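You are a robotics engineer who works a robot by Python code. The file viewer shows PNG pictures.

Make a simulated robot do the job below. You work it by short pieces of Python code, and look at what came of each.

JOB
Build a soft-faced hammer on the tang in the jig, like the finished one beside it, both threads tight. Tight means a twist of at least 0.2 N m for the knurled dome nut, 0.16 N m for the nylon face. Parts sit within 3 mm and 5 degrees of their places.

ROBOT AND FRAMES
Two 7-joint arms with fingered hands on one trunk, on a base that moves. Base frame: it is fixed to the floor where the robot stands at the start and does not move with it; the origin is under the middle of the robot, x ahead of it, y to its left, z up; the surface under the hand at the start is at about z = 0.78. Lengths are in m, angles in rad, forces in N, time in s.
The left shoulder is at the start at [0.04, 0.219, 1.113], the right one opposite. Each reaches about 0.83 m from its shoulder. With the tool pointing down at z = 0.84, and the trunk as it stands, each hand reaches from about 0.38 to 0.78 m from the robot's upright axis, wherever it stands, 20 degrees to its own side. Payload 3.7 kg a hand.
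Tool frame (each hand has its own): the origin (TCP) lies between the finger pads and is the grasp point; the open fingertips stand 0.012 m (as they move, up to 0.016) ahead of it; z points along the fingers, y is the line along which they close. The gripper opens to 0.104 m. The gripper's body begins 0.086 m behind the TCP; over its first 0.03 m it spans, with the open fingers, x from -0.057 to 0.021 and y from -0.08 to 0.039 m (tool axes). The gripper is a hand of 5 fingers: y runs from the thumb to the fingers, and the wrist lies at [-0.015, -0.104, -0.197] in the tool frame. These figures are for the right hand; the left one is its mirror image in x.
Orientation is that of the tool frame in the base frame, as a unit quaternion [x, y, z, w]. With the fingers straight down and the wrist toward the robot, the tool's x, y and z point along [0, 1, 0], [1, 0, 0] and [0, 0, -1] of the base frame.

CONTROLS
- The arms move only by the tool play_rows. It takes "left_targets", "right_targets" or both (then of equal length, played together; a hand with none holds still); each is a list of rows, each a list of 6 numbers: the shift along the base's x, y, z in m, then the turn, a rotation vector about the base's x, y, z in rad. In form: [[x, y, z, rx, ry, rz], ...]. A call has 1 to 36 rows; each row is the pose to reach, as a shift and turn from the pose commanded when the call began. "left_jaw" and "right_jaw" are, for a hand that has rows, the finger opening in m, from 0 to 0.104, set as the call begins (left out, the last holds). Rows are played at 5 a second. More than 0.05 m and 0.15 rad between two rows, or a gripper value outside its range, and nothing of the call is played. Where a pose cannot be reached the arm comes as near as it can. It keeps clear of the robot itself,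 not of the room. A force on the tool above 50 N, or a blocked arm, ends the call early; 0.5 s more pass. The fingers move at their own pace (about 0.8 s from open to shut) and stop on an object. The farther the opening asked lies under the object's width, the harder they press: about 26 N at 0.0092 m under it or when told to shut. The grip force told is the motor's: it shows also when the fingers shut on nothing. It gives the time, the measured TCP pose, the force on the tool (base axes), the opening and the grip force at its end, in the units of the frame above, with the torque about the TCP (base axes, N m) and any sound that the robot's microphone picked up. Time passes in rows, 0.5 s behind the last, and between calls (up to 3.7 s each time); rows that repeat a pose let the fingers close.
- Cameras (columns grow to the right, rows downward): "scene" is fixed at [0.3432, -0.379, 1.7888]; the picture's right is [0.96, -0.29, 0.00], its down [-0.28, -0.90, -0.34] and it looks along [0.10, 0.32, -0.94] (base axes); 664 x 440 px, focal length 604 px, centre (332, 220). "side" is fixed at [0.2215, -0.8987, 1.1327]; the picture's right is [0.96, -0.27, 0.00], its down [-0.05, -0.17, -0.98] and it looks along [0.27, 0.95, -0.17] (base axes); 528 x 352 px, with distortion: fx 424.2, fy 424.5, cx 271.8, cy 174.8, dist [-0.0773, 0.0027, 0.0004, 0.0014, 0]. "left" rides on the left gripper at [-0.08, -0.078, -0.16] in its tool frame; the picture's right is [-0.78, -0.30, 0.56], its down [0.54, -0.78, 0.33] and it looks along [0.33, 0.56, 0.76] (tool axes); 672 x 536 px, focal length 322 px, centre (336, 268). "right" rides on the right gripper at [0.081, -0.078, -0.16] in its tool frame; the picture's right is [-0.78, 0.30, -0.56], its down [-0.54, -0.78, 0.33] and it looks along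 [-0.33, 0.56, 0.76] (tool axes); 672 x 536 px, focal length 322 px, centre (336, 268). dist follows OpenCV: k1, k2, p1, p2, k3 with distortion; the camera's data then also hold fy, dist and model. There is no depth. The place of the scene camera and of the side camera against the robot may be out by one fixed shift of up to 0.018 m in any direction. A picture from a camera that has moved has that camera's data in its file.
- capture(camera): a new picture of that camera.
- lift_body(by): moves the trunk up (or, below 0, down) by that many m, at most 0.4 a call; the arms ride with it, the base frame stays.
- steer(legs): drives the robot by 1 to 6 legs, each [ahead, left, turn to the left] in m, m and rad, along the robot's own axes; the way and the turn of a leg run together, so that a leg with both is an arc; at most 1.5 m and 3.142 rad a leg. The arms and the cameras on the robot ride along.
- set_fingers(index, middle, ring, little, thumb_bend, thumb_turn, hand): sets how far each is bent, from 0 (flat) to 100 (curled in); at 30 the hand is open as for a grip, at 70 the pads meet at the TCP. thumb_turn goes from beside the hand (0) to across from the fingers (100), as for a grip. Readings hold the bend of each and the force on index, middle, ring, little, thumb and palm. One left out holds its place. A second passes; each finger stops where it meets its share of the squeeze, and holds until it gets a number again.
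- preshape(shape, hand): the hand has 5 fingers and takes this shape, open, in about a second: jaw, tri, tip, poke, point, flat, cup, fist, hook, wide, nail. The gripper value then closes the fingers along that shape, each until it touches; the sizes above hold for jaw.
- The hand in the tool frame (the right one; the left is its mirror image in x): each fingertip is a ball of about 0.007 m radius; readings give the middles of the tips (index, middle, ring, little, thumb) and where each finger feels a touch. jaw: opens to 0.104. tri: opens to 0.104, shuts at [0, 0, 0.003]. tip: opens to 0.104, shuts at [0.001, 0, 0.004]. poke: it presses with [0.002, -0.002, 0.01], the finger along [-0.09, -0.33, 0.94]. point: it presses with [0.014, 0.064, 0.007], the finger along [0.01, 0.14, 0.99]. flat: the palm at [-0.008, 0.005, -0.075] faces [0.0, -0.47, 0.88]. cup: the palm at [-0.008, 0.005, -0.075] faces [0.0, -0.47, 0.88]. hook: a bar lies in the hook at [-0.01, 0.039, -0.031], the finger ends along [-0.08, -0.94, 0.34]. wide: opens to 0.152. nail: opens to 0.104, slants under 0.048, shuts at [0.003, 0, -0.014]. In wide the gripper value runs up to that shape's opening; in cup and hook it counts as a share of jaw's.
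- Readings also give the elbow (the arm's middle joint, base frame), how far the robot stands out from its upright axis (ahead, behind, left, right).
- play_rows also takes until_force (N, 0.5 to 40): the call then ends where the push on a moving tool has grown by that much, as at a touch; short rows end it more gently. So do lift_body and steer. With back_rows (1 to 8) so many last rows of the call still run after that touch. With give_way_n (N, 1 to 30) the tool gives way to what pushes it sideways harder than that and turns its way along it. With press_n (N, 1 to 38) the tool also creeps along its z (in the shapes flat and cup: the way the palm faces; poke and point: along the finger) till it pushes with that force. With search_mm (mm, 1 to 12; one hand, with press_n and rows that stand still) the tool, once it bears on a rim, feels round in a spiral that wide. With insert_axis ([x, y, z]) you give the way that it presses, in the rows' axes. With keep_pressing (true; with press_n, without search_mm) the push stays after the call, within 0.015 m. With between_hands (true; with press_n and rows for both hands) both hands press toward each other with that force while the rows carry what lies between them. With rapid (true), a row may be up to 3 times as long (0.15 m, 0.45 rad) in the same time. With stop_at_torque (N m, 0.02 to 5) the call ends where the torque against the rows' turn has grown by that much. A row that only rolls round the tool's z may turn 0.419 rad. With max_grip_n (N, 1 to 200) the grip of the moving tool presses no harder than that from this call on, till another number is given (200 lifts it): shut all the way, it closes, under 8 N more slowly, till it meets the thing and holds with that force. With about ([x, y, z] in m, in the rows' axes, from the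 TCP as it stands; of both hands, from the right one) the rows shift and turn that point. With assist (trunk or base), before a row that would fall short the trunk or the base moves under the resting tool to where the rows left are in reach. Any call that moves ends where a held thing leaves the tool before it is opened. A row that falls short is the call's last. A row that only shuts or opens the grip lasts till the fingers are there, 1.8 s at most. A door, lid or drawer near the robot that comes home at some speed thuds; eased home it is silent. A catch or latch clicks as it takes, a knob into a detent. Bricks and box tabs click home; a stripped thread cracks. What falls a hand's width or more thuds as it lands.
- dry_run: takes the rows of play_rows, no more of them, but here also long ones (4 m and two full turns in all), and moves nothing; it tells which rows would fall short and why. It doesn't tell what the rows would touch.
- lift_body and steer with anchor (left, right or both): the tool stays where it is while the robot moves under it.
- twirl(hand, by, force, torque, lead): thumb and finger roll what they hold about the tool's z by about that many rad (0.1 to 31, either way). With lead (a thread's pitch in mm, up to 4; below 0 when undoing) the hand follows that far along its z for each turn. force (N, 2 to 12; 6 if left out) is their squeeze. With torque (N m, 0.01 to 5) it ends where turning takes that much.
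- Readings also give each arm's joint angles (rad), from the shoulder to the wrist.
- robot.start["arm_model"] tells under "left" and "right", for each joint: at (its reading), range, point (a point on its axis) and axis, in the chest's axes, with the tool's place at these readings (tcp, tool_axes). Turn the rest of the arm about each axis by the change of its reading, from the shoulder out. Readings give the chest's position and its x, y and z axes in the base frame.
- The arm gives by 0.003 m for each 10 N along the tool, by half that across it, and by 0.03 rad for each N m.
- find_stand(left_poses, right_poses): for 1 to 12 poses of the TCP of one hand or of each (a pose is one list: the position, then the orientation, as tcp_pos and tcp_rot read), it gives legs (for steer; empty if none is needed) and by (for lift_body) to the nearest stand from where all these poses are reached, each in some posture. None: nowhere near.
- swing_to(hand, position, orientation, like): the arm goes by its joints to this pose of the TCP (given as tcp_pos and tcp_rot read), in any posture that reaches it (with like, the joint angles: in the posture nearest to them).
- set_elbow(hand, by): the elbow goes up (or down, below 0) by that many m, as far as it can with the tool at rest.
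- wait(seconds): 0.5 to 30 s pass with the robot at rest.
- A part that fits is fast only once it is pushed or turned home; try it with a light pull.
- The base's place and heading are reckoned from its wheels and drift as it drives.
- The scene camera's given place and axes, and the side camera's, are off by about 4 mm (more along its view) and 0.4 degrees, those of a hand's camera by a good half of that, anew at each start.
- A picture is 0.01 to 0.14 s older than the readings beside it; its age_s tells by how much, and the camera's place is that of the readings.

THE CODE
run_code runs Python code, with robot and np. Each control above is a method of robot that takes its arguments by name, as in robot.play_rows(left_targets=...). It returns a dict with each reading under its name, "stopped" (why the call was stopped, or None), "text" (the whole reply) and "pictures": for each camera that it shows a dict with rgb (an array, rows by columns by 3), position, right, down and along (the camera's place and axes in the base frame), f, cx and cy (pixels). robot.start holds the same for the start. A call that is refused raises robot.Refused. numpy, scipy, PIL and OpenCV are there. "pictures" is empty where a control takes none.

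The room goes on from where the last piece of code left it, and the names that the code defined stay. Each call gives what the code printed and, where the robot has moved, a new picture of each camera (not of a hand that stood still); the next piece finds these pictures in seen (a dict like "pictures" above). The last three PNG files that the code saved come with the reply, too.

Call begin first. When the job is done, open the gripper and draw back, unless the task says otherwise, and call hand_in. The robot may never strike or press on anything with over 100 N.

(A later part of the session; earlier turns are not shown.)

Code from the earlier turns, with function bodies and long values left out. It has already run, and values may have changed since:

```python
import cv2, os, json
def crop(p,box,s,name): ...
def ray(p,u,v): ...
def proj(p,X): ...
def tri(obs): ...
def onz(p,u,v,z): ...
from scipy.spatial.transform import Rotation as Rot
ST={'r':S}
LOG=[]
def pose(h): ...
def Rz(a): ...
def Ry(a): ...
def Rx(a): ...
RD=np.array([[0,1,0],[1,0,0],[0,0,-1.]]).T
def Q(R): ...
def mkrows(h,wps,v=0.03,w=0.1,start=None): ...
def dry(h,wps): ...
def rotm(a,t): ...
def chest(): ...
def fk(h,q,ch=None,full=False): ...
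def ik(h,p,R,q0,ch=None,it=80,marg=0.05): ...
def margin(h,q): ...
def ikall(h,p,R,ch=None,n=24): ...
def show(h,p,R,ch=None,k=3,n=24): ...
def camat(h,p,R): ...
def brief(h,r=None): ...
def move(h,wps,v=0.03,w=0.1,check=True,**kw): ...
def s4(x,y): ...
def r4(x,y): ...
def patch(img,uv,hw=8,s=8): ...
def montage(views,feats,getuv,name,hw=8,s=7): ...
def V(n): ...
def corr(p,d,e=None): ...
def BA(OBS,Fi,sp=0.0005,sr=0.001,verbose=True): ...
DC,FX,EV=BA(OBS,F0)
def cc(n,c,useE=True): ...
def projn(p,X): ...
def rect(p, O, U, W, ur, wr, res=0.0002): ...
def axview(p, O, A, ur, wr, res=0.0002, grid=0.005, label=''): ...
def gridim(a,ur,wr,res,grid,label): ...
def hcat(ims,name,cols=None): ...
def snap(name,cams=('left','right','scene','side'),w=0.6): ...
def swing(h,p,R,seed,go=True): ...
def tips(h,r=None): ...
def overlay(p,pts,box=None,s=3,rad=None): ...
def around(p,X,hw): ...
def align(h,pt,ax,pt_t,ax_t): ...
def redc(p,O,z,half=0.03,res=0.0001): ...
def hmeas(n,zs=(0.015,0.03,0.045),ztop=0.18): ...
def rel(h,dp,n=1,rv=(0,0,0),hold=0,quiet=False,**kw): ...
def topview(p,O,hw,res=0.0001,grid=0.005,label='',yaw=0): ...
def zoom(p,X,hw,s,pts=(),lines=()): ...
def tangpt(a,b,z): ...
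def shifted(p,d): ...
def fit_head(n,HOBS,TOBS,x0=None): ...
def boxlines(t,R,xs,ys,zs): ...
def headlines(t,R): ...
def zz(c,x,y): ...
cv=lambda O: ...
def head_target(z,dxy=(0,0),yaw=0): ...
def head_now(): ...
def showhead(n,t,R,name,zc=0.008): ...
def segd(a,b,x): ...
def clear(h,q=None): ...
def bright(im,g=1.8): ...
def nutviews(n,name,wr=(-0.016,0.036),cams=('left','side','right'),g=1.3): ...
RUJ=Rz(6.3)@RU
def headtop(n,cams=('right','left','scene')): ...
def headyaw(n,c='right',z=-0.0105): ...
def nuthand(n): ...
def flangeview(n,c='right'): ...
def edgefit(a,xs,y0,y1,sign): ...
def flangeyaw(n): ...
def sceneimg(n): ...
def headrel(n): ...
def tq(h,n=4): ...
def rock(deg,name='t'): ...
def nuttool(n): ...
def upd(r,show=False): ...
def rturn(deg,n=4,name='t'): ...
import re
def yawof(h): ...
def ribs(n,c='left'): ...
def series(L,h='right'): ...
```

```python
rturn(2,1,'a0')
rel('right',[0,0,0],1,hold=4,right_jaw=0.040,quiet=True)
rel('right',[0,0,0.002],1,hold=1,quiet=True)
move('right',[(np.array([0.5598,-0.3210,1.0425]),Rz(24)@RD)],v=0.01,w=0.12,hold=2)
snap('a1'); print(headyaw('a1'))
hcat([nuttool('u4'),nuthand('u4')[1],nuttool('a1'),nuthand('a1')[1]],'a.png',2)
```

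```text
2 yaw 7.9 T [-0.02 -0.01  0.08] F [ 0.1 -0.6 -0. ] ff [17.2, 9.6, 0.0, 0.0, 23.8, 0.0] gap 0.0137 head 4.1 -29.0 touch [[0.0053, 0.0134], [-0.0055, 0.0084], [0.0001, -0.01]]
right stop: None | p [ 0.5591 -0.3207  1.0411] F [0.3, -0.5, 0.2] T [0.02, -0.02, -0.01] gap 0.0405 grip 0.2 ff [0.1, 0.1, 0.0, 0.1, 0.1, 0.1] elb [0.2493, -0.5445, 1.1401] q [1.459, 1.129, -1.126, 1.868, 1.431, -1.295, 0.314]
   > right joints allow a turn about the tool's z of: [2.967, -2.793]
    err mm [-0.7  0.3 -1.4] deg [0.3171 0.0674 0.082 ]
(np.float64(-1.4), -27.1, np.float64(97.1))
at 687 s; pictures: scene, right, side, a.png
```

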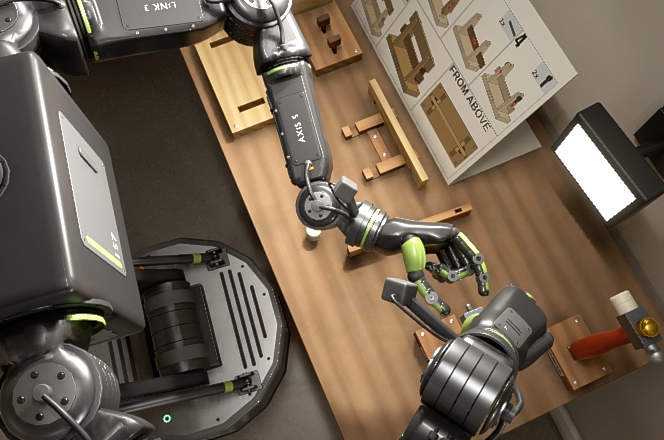

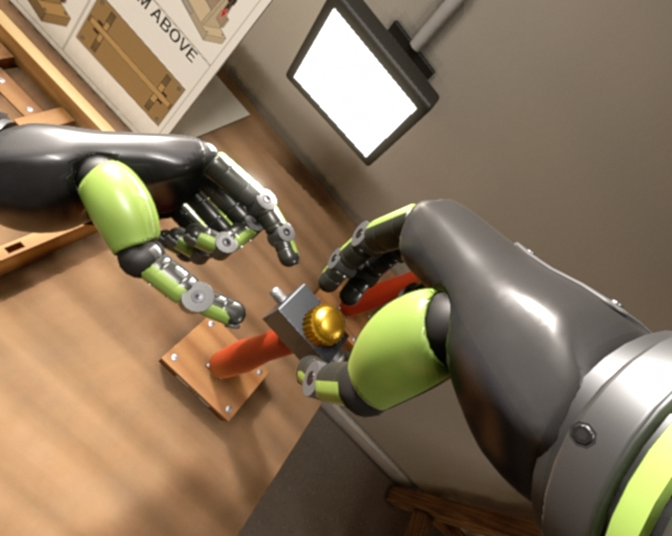

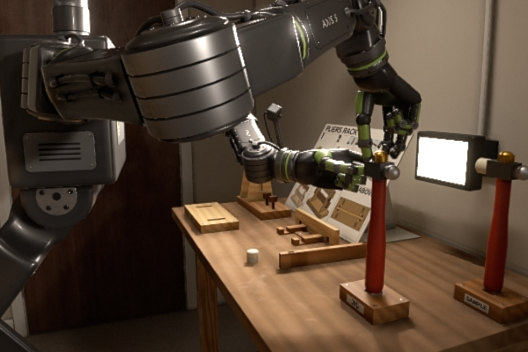

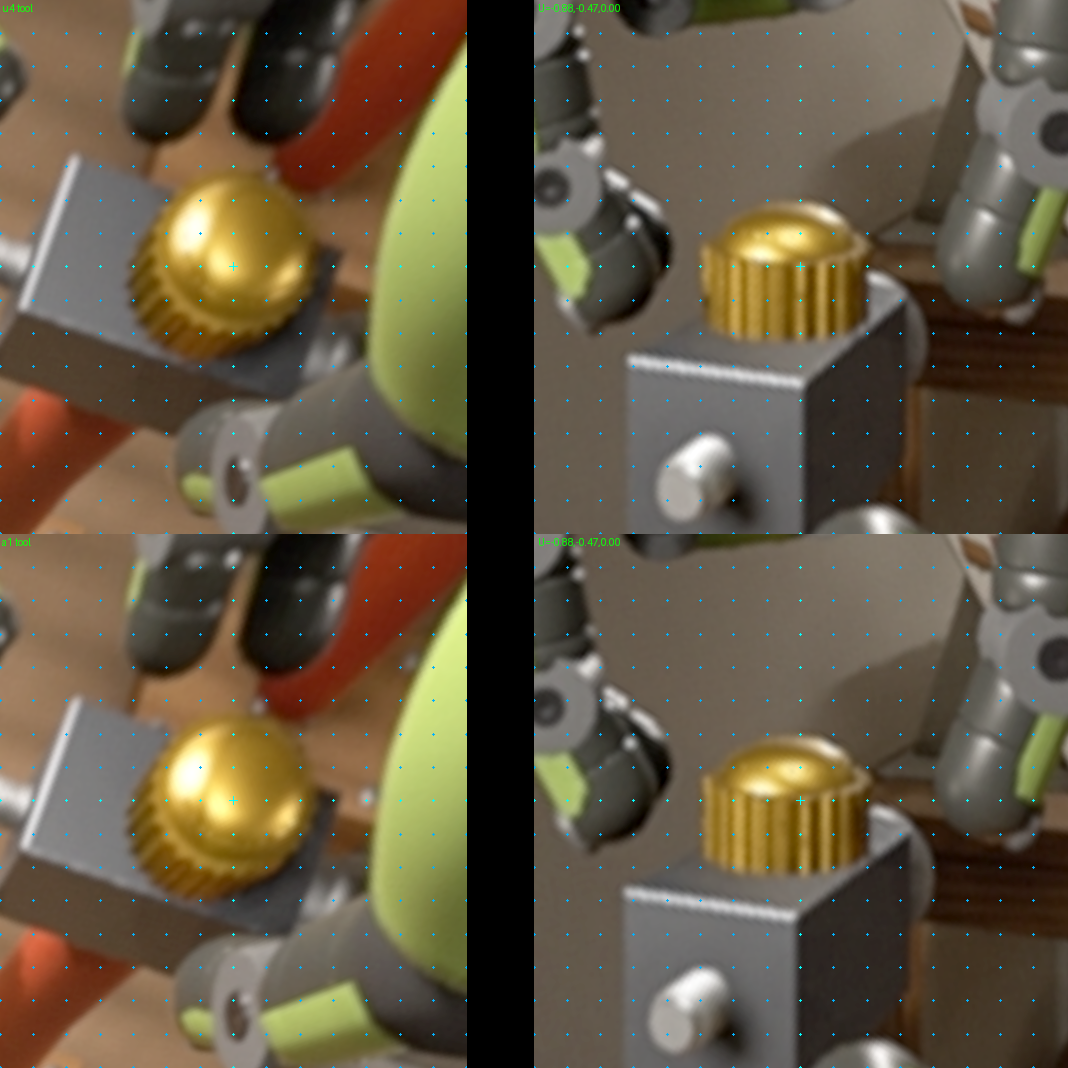

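```python
rel('right',[-0.0002,0.0011,-0.0012],1,hold=2)
rel('right',[0,0,0],1,hold=5,right_jaw=0.0,max_grip_n=12)
tch=ST['r']['right_touch']; print(tch)
assert all(t is None or t[2]<0.008 for t in tch)
rel('right',[0,0,0],1,hold=10,right_jaw=0.0,max_grip_n=200)
rturn(0,2,'b0'); print('    ribs',ribs('b0'))
for k in range(1,14):
    r=rel('right',[0,0,0],2,rv=(0,0,np.radians(-3)),quiet=True)
    T0=r['right_ft_torque'][2]
    T,h,F=rturn(0,1,'b%d'%k); print('    first',T0,'ribs',ribs('b%d'%k),'grip',ST['r']['right_grip_force'])
    ff=ST['r']['right_finger forces']; tch=ST['r']['right_touch']
    if (T+T0)/2>0.3 or h<-5 or np.linalg.norm(F[:2])>3 or min(ff[:2])<6 or tch[0][1]-tch[1][1]>0.0045: break
hcat([nuttool('b0'),nuthand('b0')[1],nuttool('b%d'%k),nuthand('b%d'%k)[1]],'a.png',2)
```

```text
right stop: None | p [ 0.5594 -0.3186  1.0403] F [-0.4, -0.1, -0.8] T [0.02, 0.01, -0.02] gap 0.0405 grip 0.0 ff [0.0, 0.0, 0.0, 0.0, 0.1, 0.0] elb [0.2501, -0.546, 1.1416] q [1.457, 1.127, -1.127, 1.871, 1.426, -1.292, 0.321]
   > right joints allow a turn about the tool's z of: [2.967, -2.793]
right stop: None | p [ 0.5594 -0.3188  1.0403] F [0.3, -0.3, 0.7] T [0.02, -0.04, -0.01] gap 0.0167 grip 8.3 ff [3.8, 4.4, 0.0, 0.0, 7.8, 0.0] elb [0.2551, -0.5485, 1.1408] q [1.457, 1.127, -1.127, 1.871, 1.424, -1.292, 0.323]
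   > right joints allow a turn about the tool's z of: [2.967, -2.793]
[[0.0062, 0.0094, 0.0045], [-0.0058, 0.0109, 0.0036], None, None, [0.0001, -0.0121, 0.0029]]
right stop: None | p [ 0.5595 -0.3188  1.0401] F [1.2, -0.2, 0.3] T [0.04, -0.02, -0.01] gap 0.0154 grip 18.1 ff [9.2, 10.3, 0.0, 0.0, 18.1, 0.0] elb [0.2551, -0.5485, 1.1408] q [1.457, 1.127, -1.127, 1.873, 1.424, -1.292, 0.323]
   > right joints allow a turn about the tool's z of: [2.967, -2.793]
0 yaw 24.1 T [ 0.    -0.01   0.005] F [ 0.3 -0.2  0. ] ff [9.1, 10.3, 0.0, 0.0, 18.0, 0.1] gap 0.0154 head -1.4 -25.5 touch [[0.0068, 0.0093], [-0.0057, 0.0105], [0.0008, -0.0125]]
    ribs (np.int64(608), np.float64(5.8))
0 yaw 21.4 T [ 0.   -0.03  0.05] F [ 0.4 -0.4  0.2] ff [9.0, 10.9, 0.1, 0.1, 18.2, 0.0] gap 0.0154 head -1.3 -27.1 touch [[0.0075, 0.0094], [-0.0066, 0.0112], [0.0001, -0.0119]]
    first 0.06 ribs (np.int64(614), np.float64(6.0)) grip 18.3
0 yaw 18.1 T [-0.01 -0.09  0.08] F [ 1.  -0.1  0.3] ff [12.3, 13.9, 0.0, 0.0, 24.3, 0.0] gap 0.013 head -2.6 -26.2 touch [[0.0074, 0.0095], [-0.0058, 0.0114], [-0.0001, -0.0123]]
    first 0.08 ribs (np.int64(591), np.float64(7.4)) grip 26.1
0 yaw 15.2 T [ 0.01 -0.07  0.08] F [0.8 0.5 0.2] ff [10.2, 14.4, 0.0, 0.0, 21.5, 0.2] gap 0.0131 head -3.1 -25.2 touch [[0.0063, 0.008], [-0.0072, 0.0114], [0.0026, -0.0112]]
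    first 0.1 ribs (np.int64(579), np.float64(-7.3)) grip 24.1
0 yaw 12.5 T [-0.02 -0.05 -0.02] F [-0.3  0.4  0. ] ff [6.3, 14.4, 0.1, 0.1, 19.4, 0.0] gap 0.0143 head -1.9 -22.1 touch [[0.0064, 0.0067], [-0.0072, 0.0112], [0.0018, -0.0109]]
    first 0.02 ribs (np.int64(645), np.float64(5.6)) grip 18.3
0 yaw 9.2 T [0.02 0.01 0.01] F [ 0.2 -0.1  0.3] ff [5.4, 13.9, 0.0, 0.0, 16.8, 0.0] gap 0.0144 head -2.0 -22.5 touch [[0.0055, 0.0076], [-0.0072, 0.0124], [0.0005, -0.0109]]
    first -0.04 ribs (np.int64(662), np.float64(5.1)) grip 17.7
at 700 s; pictures: scene, right, side, a.png
```

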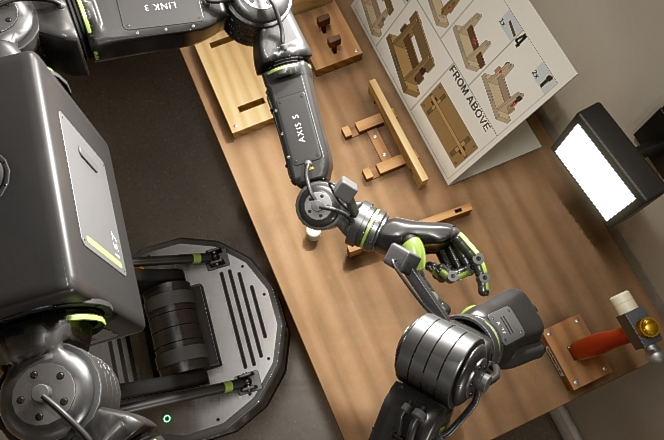

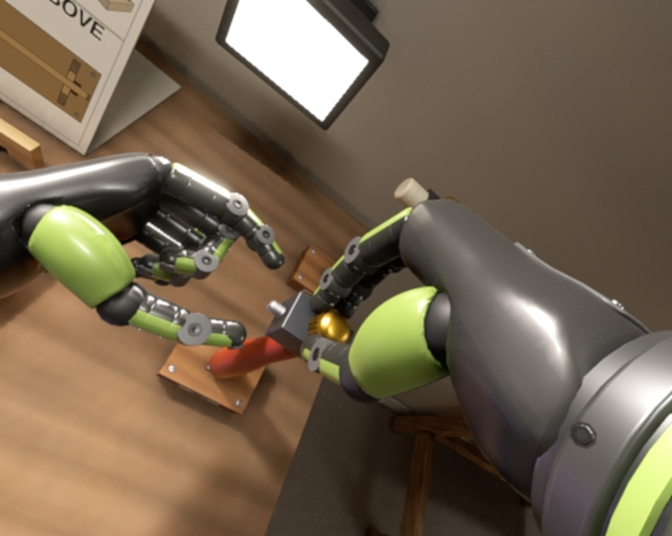

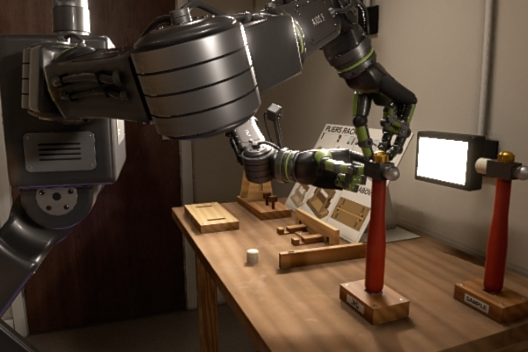

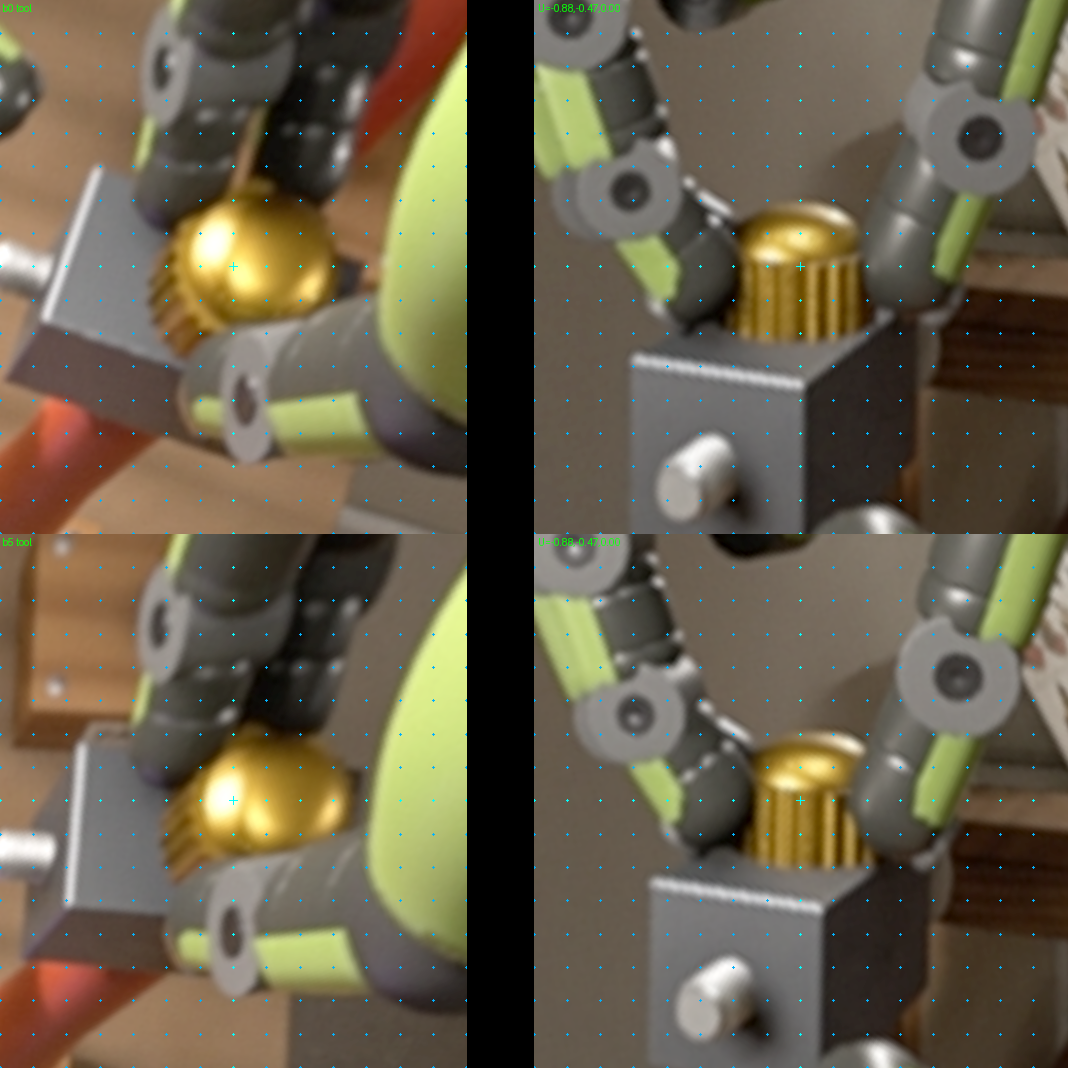

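```python
rel('right',[0,0.002,0],1,hold=4,right_jaw=0.045)
rel('right',[0,0,0.03],5,hold=2)
snap('c0'); print(headyaw('c0'),ribs('c0'))
print({k:np.round(v,4) for k,v in FX.items()})
hcat(nuthand('c0')+headtop('c0',('scene',)),'a.png',2)
```

```text
right stop: None | p [ 0.5599 -0.3171  1.0413] F [0.2, 0.8, 0.1] T [0.0, 0.01, 0.01] gap 0.0451 grip 0.1 ff [0.1, 0.0, 0.0, 0.0, 0.0, 0.0] elb [0.2593, -0.5416, 1.1452] q [1.477, 1.1, -1.145, 1.95, 1.251, -1.391, 0.663]
   > right joints allow a turn about the tool's z of: [2.793, -3.142]
right stop: None | p [ 0.5593 -0.3161  1.0716] F [-0.4, -0.6, -0.1] T [-0.02, 0.01, 0.0] gap 0.045 grip 0.1 ff [0.1, 0.0, 0.0, 0.0, 0.0, 0.0] elb [0.2658, -0.5371, 1.1525] q [1.534, 1.073, -1.114, 1.916, 1.293, -1.463, 0.646]
   > right joints allow a turn about the tool's z of: [2.793, -2.269]
(np.float64(-1.8), -27.8, np.float64(90.6)) (np.int64(584), np.float64(5.8))
{'corner': array([ 0.3751, -0.49  ,  0.7773]), 'face': array([ 0.4154, -0.0623,  0.8019]), 'hole': array([0.3468, 0.062 , 0.8048]), 'm1': array([ 0.4848, -0.1138,  0.8119]), 'm2': array([ 0.6601, -0.1053,  0.8119]), 's1': array([ 0.5311, -0.2835,  0.8069]), 's2': array([ 0.5826, -0.2778,  0.8076]), 's3': array([ 0.5916, -0.3593,  0.8081]), 's4': array([ 0.5399, -0.3649,  0.8075]), 'top': array([ 0.5612, -0.3218,  1.0367]), 'nut': array([ 0.7415, -0.2173,  0.7853])}
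at 704 s; pictures: scene, right, side, a.png
```

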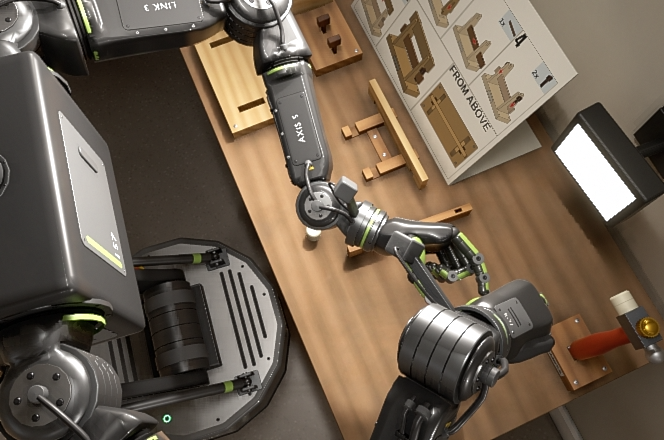

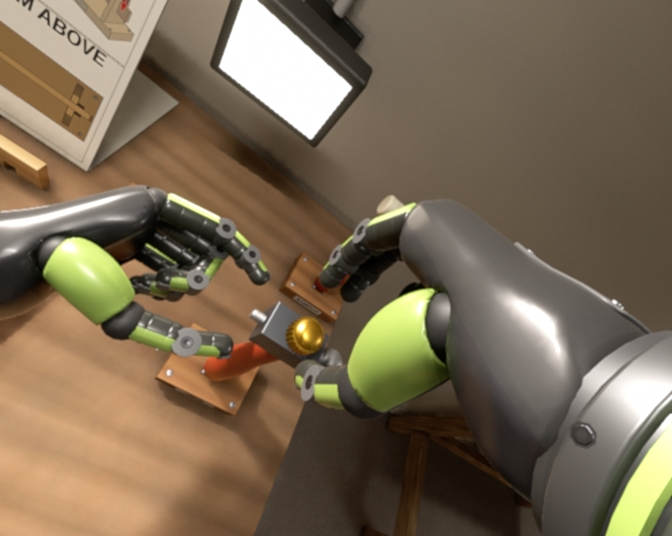

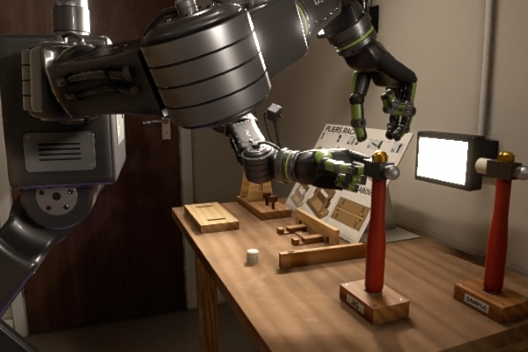

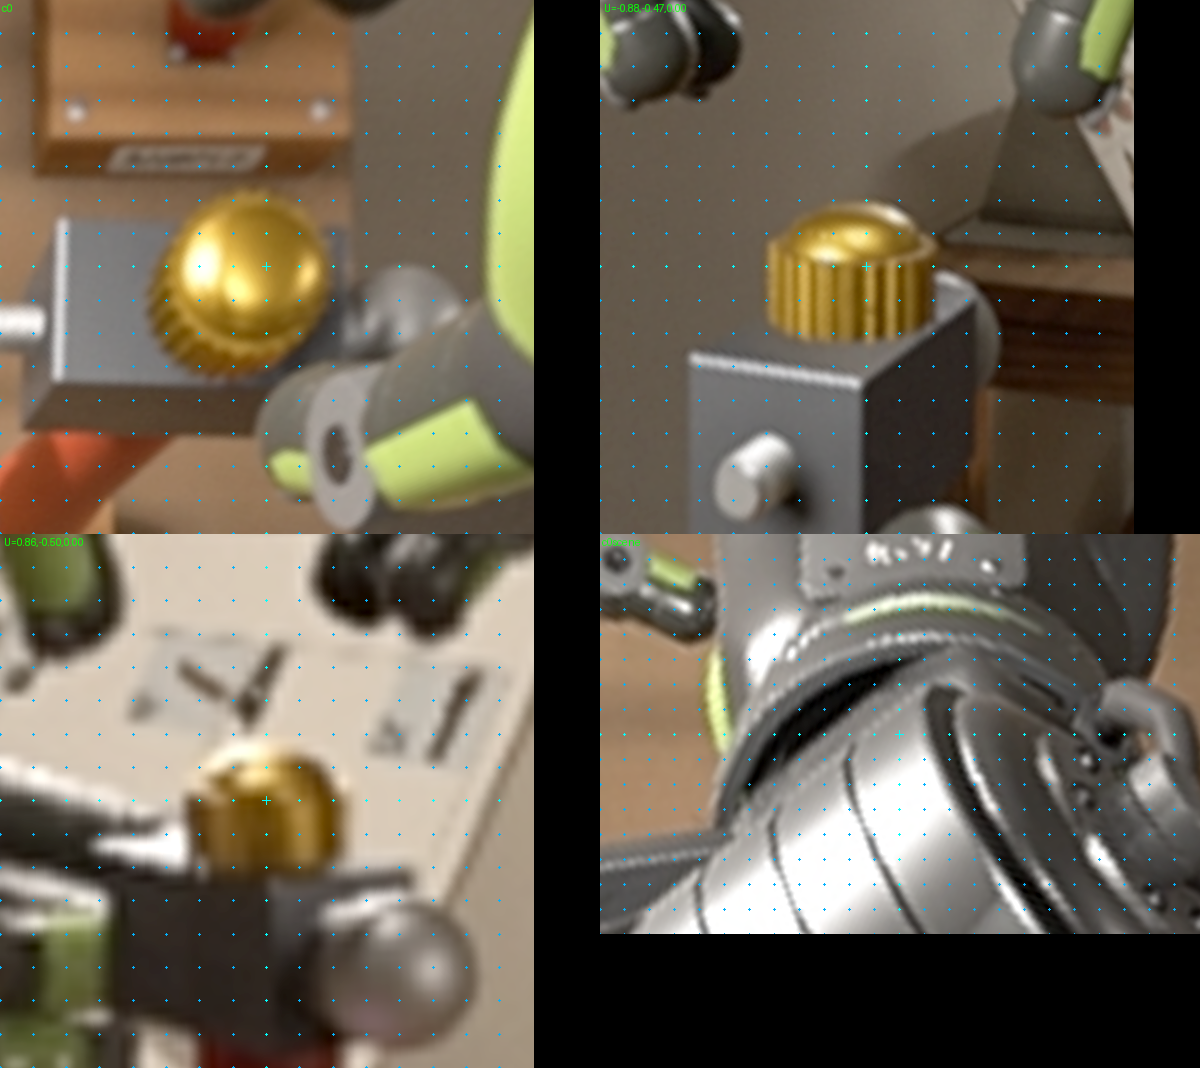

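```python
for t in LOG:
    ex=[l for l in t.split('\n') if l.strip() and not any(l.startswith(x) for x in ('left_','right_','trunk travel','robot x','stands out','chest ','right joints allow','left joints allow'))]
    if any('roll' in l or 'stroke' in l or 'search' in l or 'sank' in l for l in ex): print(ex, re.search(r'right_tcp_pos: (.*)',t).group(1))
print([l for t in LOG for l in t.split('\n') if 'left joints allow' in l][-3:])
print(RUJ.round(3)); print([j['range'] for j in robot.start['arm_model']['left']['joints']] if 'joints' in robot.start['arm_model']['left'] else robot.start['arm_model']['left'])
q=np.array(ST['r']['left_joint angles']); P=tangpt(0,48,-23.5)
for sgn in (1,-1):
    qq=q.copy()
    for a in range(0,181,15):
        qq,e=ik('left',P,RUJ@Rz(sgn*a),qq); pp,RR,pts,_=fk('left',qq,full=True)
        print(sgn*a,qq.round(2),np.round(e,4),'elb',pts[3].round(2),'wr',pts[5].round(2))
```

```text
["left joints allow a turn about the tool's z of: [2.269, -1.222]", "left joints allow a turn about the tool's z of: [2.269, -1.222]", "left joints allow a turn about the tool's z of: [2.269, -1.222]"]
[[ 0.     0.994  0.11 ]
 [ 0.     0.11  -0.994]
 [-1.     0.     0.   ]]
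{'at': [2.11464, 0.36896, -1.2884, 1.727, 1.5132, -1.82684, 1.33919], 'range': [[-1.15192, 2.96706], [-0.40143, 2.56563], [-2.56563, 2.56563], [0.03491, 2.51327], [-2.86234, 2.86234], [-2.00713, 2.00713], [-3.00197, 3.00197]], 'point': [[0.039, 0.1523, 0.0004], [0.039, 0.2208, 0.0003], [0.1149, 0.2552, 0.0462], [0.2951, 0.3175, 0.1618], [0.3137, 0.2338, 0.2044], [0.3189, 0.0465, 0.2719], [0.352, 0.0464, 0.228]], 'axis': [[0.0, -1.0, 0.0015], [-0.5182, 0.0013, 0.8553], [-0.7977, -0.3613, -0.4827], [0.5836, -0.261, -0.769], [-0.0259, 0.9405, -0.3389], [-0.7767, -0.2324, -0.5855], [-0.6023, 0.0017, 0.7983]], 'slides': [False, False, False, False, False, False, False], 'tcp': [0.4235, 0.031, 0.0747], 'tool_axes': [[-0.0014, 1.0, -0.0031], [1.0, 0.0014, 0.0006], [0.0006, -0.0031, -1.0]]}
0 [ 1.38  0.12 -1.85  1.63 -0.51 -0.79 -2.73] 0.0001 elb [0.41 0.19 1.08] wr [ 0.43 -0.09  1.  ]
15 [ 1.34  0.11 -1.88  1.56 -0.8  -0.84 -2.73] 0.0 elb [0.41 0.19 1.07] wr [ 0.44 -0.09  0.97]
30 [ 1.31  0.08 -1.92  1.46 -1.07 -0.89 -2.71] 0.0 elb [0.4  0.18 1.06] wr [ 0.45 -0.09  0.95]
45 [ 1.31  0.05 -1.97  1.34 -1.3  -0.98 -2.69] 0.0 elb [0.4  0.17 1.06] wr [ 0.47 -0.08  0.93]
60 [ 1.32  0.01 -2.03  1.2  -1.49 -1.08 -2.69] 0.0 elb [0.4  0.16 1.06] wr [ 0.5  -0.08  0.92]
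75 [ 1.32 -0.04 -2.09  1.05 -1.65 -1.18 -2.71] 0.0 elb [0.4  0.14 1.06] wr [ 0.52 -0.08  0.91]
90 [ 1.33 -0.1  -2.14  0.89 -1.79 -1.29 -2.75] 0.0 elb [0.4  0.12 1.06] wr [ 0.55 -0.08  0.91]
105 [ 1.34 -0.15 -2.19  0.73 -1.9  -1.39 -2.81] 0.0001 elb [0.4  0.11 1.07] wr [ 0.58 -0.07  0.92]
120 [ 1.34 -0.21 -2.24  0.56 -2.01 -1.48 -2.88] 0.0002 elb [0.39 0.09 1.07] wr [ 0.6  -0.07  0.93]
135 [ 1.32 -0.25 -2.16  0.39 -2.24 -1.54 -2.95] 0.0002 elb [0.39 0.08 1.06] wr [ 0.62 -0.07  0.95]
150 [ 1.27 -0.35 -1.75  0.08 -2.81 -1.67 -2.95] 0.0115 elb [0.38 0.04 1.06] wr [ 0.64 -0.06  0.98]
165 [ 1.38 -0.35 -1.88  0.08 -2.81 -1.68 -2.95] 0.0572 elb [0.38 0.04 1.09] wr [ 0.65 -0.06  1.04]
180 [ 1.49 -0.35 -2.    0.08 -2.81 -1.68 -2.95] 0.1051 elb [0.39 0.04 1.12] wr [ 0.66 -0.06  1.09]
0 [ 1.38  0.12 -1.85  1.63 -0.51 -0.79 -2.73] 0.0001 elb [0.41 0.19 1.08] wr [ 0.43 -0.09  1.  ]
-15 [ 1.44  0.13 -1.82  1.67 -0.21 -0.73 -2.72] 0.0 elb [0.41 0.19 1.1 ] wr [ 0.43 -0.09  1.03]
-30 [ 1.51  0.14 -1.82  1.68  0.09 -0.65 -2.7 ] 0.0 elb [0.41 0.19 1.13] wr [ 0.44 -0.09  1.05]
-45 [ 1.6   0.13 -1.84  1.66  0.41 -0.54 -2.68] 0.0001 elb [0.42 0.19 1.15] wr [ 0.45 -0.09  1.08]
-60 [ 1.73  0.11 -1.94  1.6   0.8  -0.36 -2.69] 0.0001 elb [0.41 0.19 1.19] wr [ 0.47 -0.09  1.1 ]
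-75 [ 2.09 -0.13 -2.4   1.52  1.39  0.16 -2.61] 0.0002 elb [0.38 0.12 1.29] wr [ 0.49 -0.08  1.11]
-90 [ 2.12 -0.2  -2.52  1.41  0.98  0.43 -1.92] 0.0001 elb [0.37 0.1  1.3 ] wr [ 0.52 -0.08  1.12]
-105 [ 2.06 -0.18 -2.51  1.29  0.77  0.63 -1.53] 0.0001 elb [0.38 0.1  1.28] wr [ 0.55 -0.08  1.12]
-120 [ 1.98 -0.19 -2.52  1.14  0.71  0.85 -1.28] 0.0001 elb [0.39 0.1  1.26] wr [ 0.57 -0.07  1.11]
-135 [ 1.89 -0.2  -2.51  0.99  0.7   1.05 -1.06] 0.0001 elb [0.4  0.1  1.23] wr [ 0.6  -0.07  1.1 ]
-150 [ 1.79 -0.22 -2.52  0.82  0.74  1.24 -0.85] 0.0001 elb [0.4  0.09 1.2 ] wr [ 0.62 -0.07  1.08]
-165 [ 1.67 -0.24 -2.51  0.66  0.79  1.4  -0.63] 0.0001 elb [0.4  0.08 1.16] wr [ 0.63 -0.07  1.05]
-180 [ 1.55 -0.27 -2.48  0.49  0.86  1.52 -0.4 ] 0.0001 elb [0.4  0.07 1.13] wr [ 0.64 -0.07  1.03]
at 704 s; pictures: none, as the robot has not moved
```

```python
seenl=[]
for t in LOG:
    ex=[l for l in t.split('\n') if l.strip() and not any(l.startswith(x) for x in ('left_','right_','clock','trunk travel','robot x','stands out','chest ','right joints allow','left joints allow'))]
    if ex: print(re.search(r'clock: (.*)',t).group(1),[e[:220] for e in ex])
print(len(LOG), LOG[0][:12])
move('left',[(tangpt(0,110,-15),RUJ)],v=0.015,hold=1)
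PF=np.array([FX['face'][0],FX['face'][1],0.93])
for yaw in (-30,-60,-90,-120):
    for q,e in [ik('left',PF,Rz(yaw)@RD,s) for s in ([1.05,0.25,-1.53,1.89,0.69,-1.1,0.65],ST['r']['left_joint angles'])]:
        print(yaw,q.round(2),round(e,4),fk('left',q,full=True)[2][[3,5]].round(2).tolist())
```

```text
210 clock: 547.0
left stop: None | p [ 0.5473 -0.2127  1.0237] F [1.1, -0.9, -0.9] T [0.0, 0.01, -0.02] gap 0.042 grip 0.1 ff [0.1, 0.1, 0.0, 0.1, 0.0, 0.0] elb [0.402, 0.249, 1.1087] q [1.464, 0.309, -1.911, 1.836, -0.529, -0.815, -2.686]
   > left joints allow a turn about the tool's z of: [2.443, -6.283]
    err mm [-1.8292 -0.3357  2.    ] deg [ 0.2829  0.073  -0.0516]
-30 [ 1.17  0.41 -1.29  2.29  0.75 -1.65  1.14] 0.0001 [[0.38, 0.28, 1.04], [0.33, 0.0, 1.13]]
-30 [ 2.83 -0.35 -2.52  2.35  0.02 -0.3  -2.95] 0.0445 [[0.2, 0.05, 1.42], [0.31, -0.01, 1.16]]
-60 [ 1.27  0.56 -1.34  2.21  1.06 -1.23  0.58] 0.0001 [[0.37, 0.32, 1.07], [0.38, 0.04, 1.13]]
-60 [ 2.17  0.35 -2.29  2.21 -2.14  0.43 -1.95] 0.0001 [[0.36, 0.26, 1.31], [0.38, 0.04, 1.13]]
-90 [ 1.4   0.58 -1.45  2.03  1.55 -1.02 -0.16] 0.0 [[0.37, 0.33, 1.1], [0.43, 0.04, 1.13]]
-90 [ 2.13  0.35 -2.3   2.15 -1.57  0.23 -2.95] 0.0334 [[0.36, 0.27, 1.3], [0.39, 0.04, 1.12]]
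-120 [ 1.43  0.47 -1.47  1.8   1.93 -1.19 -0.86] 0.0 [[0.39, 0.3, 1.11], [0.48, 0.02, 1.13]]
-120 [ 2.28  0.06 -2.52  1.86 -2.81 -0.59 -1.96] 0.0342 [[0.35, 0.18, 1.34], [0.46, 0.01, 1.13]]
at 705 s; pictures: scene, left, side
```

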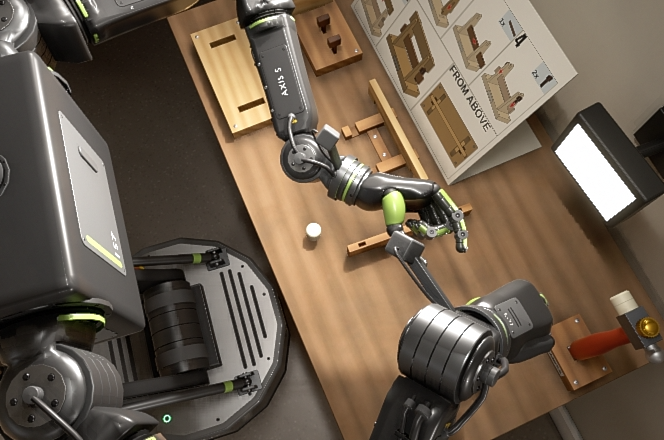

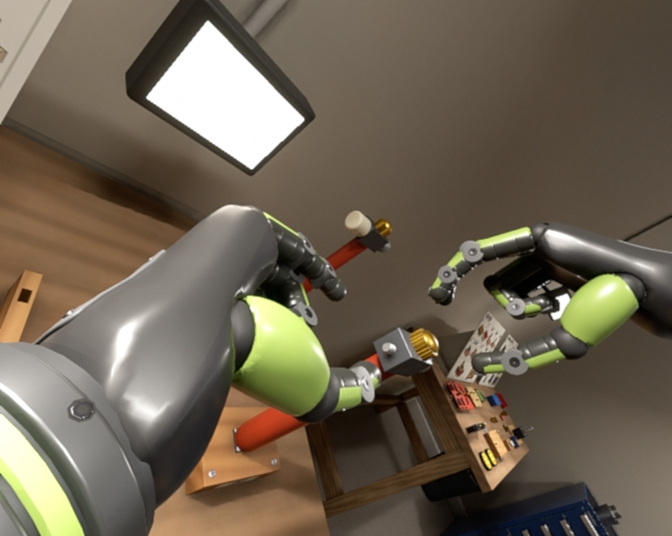

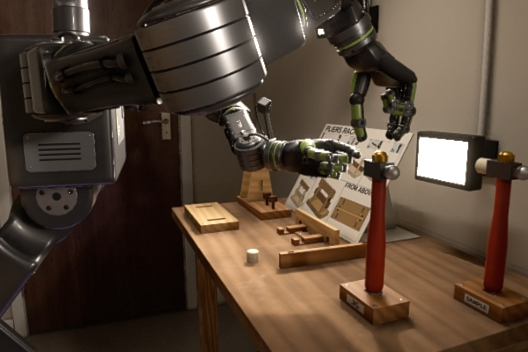

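```python
swing('left',[0.4154,-0.0623,0.95],Rz(-75)@RD,[1.3,0.5,-1.4,2.1,1.3,-1.1,0.2],go=False)
print(pose('right'), fk('right',ST['r']['right_joint angles'],full=True)[2].round(3))
```

```text
goal q [ 1.35  0.58 -1.34  2.13  1.33 -1.13  0.23] 8.931829671000596e-05
   0.0 [ 0.547 -0.211  1.026] x [-0.  0. -1.] z [ 0.11 -0.99 -0.  ] elb [0.4  0.25 1.11] wr [ 0.42 -0.03  1.01]
   0.17 [ 0.582 -0.174  1.038] x [-0.52 -0.46 -0.72] z [ 0.38 -0.88  0.29] elb [0.4  0.26 1.11] wr [ 0.42 -0.02  1.03]
   0.33 [ 0.604 -0.132  1.023] x [-0.61 -0.79 -0.08] z [ 0.74 -0.59  0.32] elb [0.39 0.28 1.1 ] wr [ 0.42 -0.01  1.06]
   0.5 [ 0.597 -0.095  0.99 ] x [-0.24 -0.81  0.53] z [ 0.96 -0.26  0.03] elb [0.39 0.29 1.1 ] wr [ 0.42 -0.    1.08]
   0.67 [ 0.558 -0.072  0.956] x [ 0.36 -0.54  0.76] z [ 0.9  -0.02 -0.44] elb [0.38 0.3  1.1 ] wr [0.41 0.01 1.1 ]
   0.83 [ 0.493 -0.063  0.939] x [ 0.84 -0.13  0.52] z [ 0.53  0.06 -0.84] elb [0.38 0.32 1.1 ] wr [0.41 0.03 1.13]
   1.0 [ 0.415 -0.062  0.95 ] x [0.97 0.26 0.  ] z [ 0. -0. -1.] elb [0.37 0.33 1.09] wr [0.4  0.04 1.15]
(array([ 0.5593, -0.3165,  1.0714]), array([[-0.1579,  0.9875,  0.0028],
       [ 0.9875,  0.1579,  0.0002],
       [-0.0002,  0.0028, -1.    ]])) [[ 0.1   -0.199  1.15 ]
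 [ 0.1   -0.268  1.15 ]
 [ 0.144 -0.352  1.152]
 [ 0.263 -0.54   1.163]
 [ 0.335 -0.487  1.199]
 [ 0.456 -0.346  1.27 ]
 [ 0.489 -0.341  1.226]]
at 705 s; pictures: none, as the robot has not moved
```

```python
move('left',[(np.array([0.51,-0.185,1.03]),RUJ)],v=0.02,hold=1)
swing('left',[0.4154,-0.0623,0.95],Rz(-75)@RD,[1.3,0.5,-1.4,2.1,1.3,-1.1,0.2],go=True)
snap('f0')
F0=FX['face']
hcat([zoom(cc('f0',c),F0-[0,0,0.012],40 if c=='left' else 20,6 if c=='left' else 12,pts=[F0]) for c in ('left','scene','side')],'a.png')
```

```text
left stop: None | p [ 0.5119 -0.1827  1.0308] F [0.1, -0.1, 0.4] T [0.0, -0.04, 0.01] gap 0.042 grip 0.1 ff [0.0, 0.0, 0.0, 0.1, 0.0, 0.0] elb [0.3927, 0.2796, 1.1145] q [1.47, 0.405, -1.934, 2.025, -0.538, -0.908, -2.731]
   > left joints allow a turn about the tool's z of: [2.443, -6.283]
    err mm [1.9 2.3 0.8] deg [-0.1559 -0.2955  0.0628]
goal q [ 1.36  0.58 -1.34  2.13  1.33 -1.13  0.23] 8.331547916953758e-05
   0.0 [ 0.51  -0.181  1.033] x [ 0.   -0.01 -1.  ] z [ 0.11 -0.99  0.01] elb [0.39 0.28 1.11] wr [0.38 0.   1.02]
   0.17 [ 0.55  -0.151  1.04 ] x [-0.51 -0.45 -0.74] z [ 0.37 -0.89  0.28] elb [0.39 0.29 1.11] wr [0.39 0.   1.04]
   0.33 [ 0.577 -0.114  1.023] x [-0.61 -0.78 -0.11] z [ 0.73 -0.62  0.31] elb [0.39 0.3  1.11] wr [0.39 0.01 1.06]
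   0.5 [ 0.577 -0.081  0.99 ] x [-0.26 -0.83  0.49] z [ 0.96 -0.28  0.03] elb [0.38 0.3  1.1 ] wr [0.4  0.01 1.08]
   0.67 [ 0.544 -0.061  0.955] x [ 0.34 -0.57  0.74] z [ 0.9  -0.02 -0.43] elb [0.38 0.31 1.1 ] wr [0.4  0.02 1.1 ]
   0.83 [ 0.486 -0.057  0.938] x [ 0.84 -0.15  0.52] z [ 0.54  0.07 -0.84] elb [0.37 0.32 1.1 ] wr [0.4  0.03 1.13]
   1.0 [ 0.415 -0.062  0.95 ] x [0.97 0.26 0.  ] z [ 0. -0. -1.] elb [0.37 0.33 1.09] wr [0.4  0.04 1.15]
left stop: None | p [ 0.4143 -0.0623  0.95  ] F [-0.1, -0.4, 0.4] T [0.0, -0.02, -0.01] gap 0.042 grip 0.1 ff [0.1, 0.1, 0.1, 0.0, 0.1, 0.0] elb [0.366, 0.329, 1.0923] q [1.337, 0.581, -1.312, 2.142, 1.332, -1.154, 0.232]
at 711 s; pictures: scene, left, side, a.png
```

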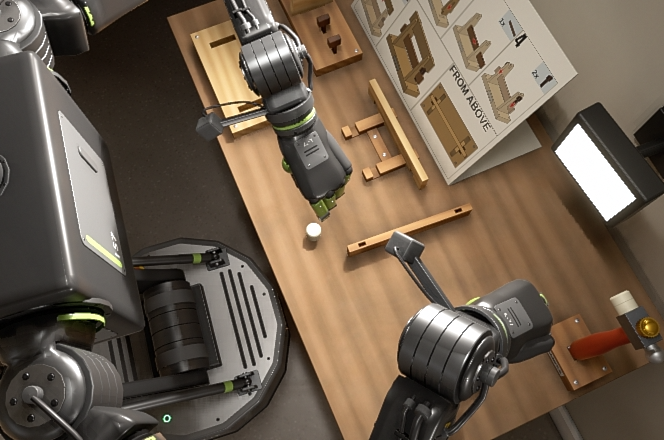

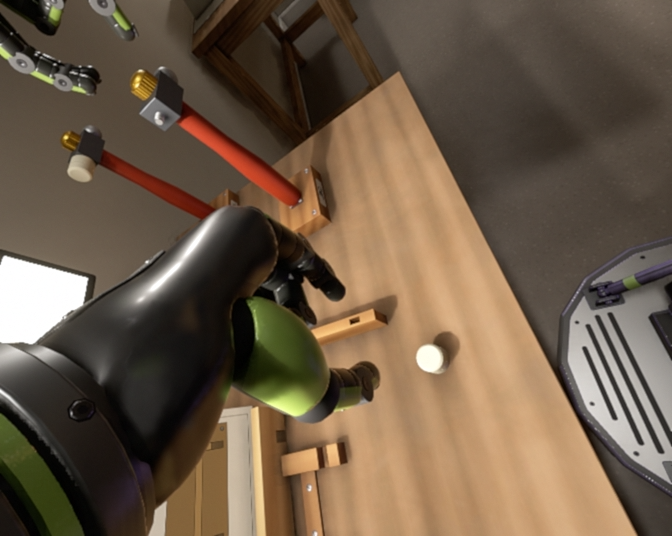

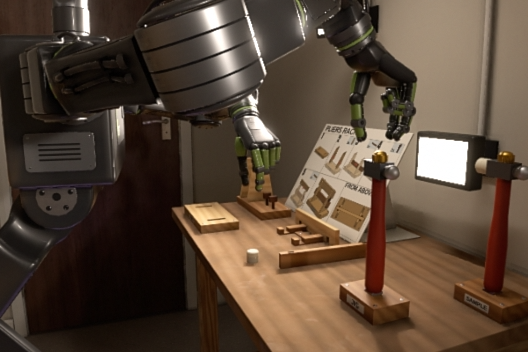

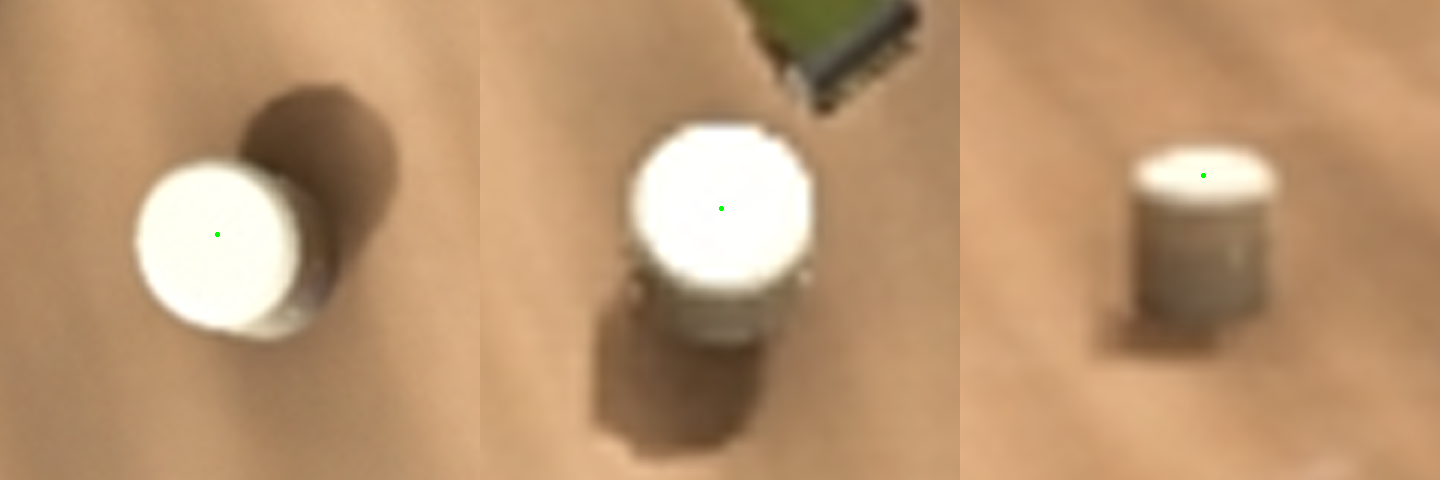

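```python
upd(robot.preshape(shape='tri',hand='left'))
RP=Rz(-75)@RD
move('left',[(np.array([F0[0],F0[1],0.835]),RP)],v=0.02,hold=2,jaw=0.044)
snap('f1')
def facetop(n,c='left',z=0.802):
    p=cc(n,c); O=np.array([F0[0],F0[1],z]); res=0.0001
    a=rect(p,O,np.array([1.,0,0]),np.array([0,1.,0]),(-0.025,0.025),(-0.025,0.025),res).astype(float)
    m=(a.min(2)>205).astype(np.uint8); m=cv2.morphologyEx(m,cv2.MORPH_OPEN,np.ones((25,25),np.uint8))
    dt=cv2.distanceTransform(m,cv2.DIST_L2,5); k=np.unravel_index(np.argmax(cv2.GaussianBlur(dt,(0,0),3)),dt.shape)
    return np.array([O[0]-0.025+k[1]*res,O[1]+0.025-k[0]*res]).round(4),dt.max()*res*2
print(facetop('f0'),facetop('f1'),facetop('f1','scene'))
print(ST['r']['left_fingertips'])
hcat([topview(cc('f1','left'),F0,(0.04,0.04),0.00015,label='top'),axview(cc('f1','left'),F0,[0,0,1],(-0.04,0.04),(-0.04,0.04),0.00015),axview(cc('f1','side'),F0,[0,0,1],(-0.04,0.04),(-0.04,0.04),0.00015)],'a.png')
```

```text
left stop: None | p [ 0.4154 -0.0595  0.8357] F [-0.6, 0.8, 0.3] T [0.01, -0.02, 0.03] gap 0.0431 grip 0.0 ff [0.1, 0.1, 0.0, 0.0, 0.0, 0.1] elb [0.3417, 0.3335, 1.0266] q [1.098, 0.602, -1.447, 2.068, 1.068, -0.974, 0.145]
   > left joints allow a turn about the tool's z of: [3.316, -1.396]
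    err mm [-0.014   2.7816  0.7   ] deg [-0.326  -0.1585  0.0605]
(array([ 0.4167, -0.0608]), np.float32(0.022890855)) (array([ 0.417 , -0.0625]), np.float32(0.020611474)) (array([ 0.4078, -0.0627]), np.float32(0.006596899))
[[-0.0083, 0.0295, 0.0033], [0.0085, 0.0288, 0.0035], [0.0255, -0.0068, -0.0548], [0.0366, -0.0078, -0.0605], [-0.0001, -0.0302, 0.0028]]
at 714 s; pictures: scene, left, side, a.png
```

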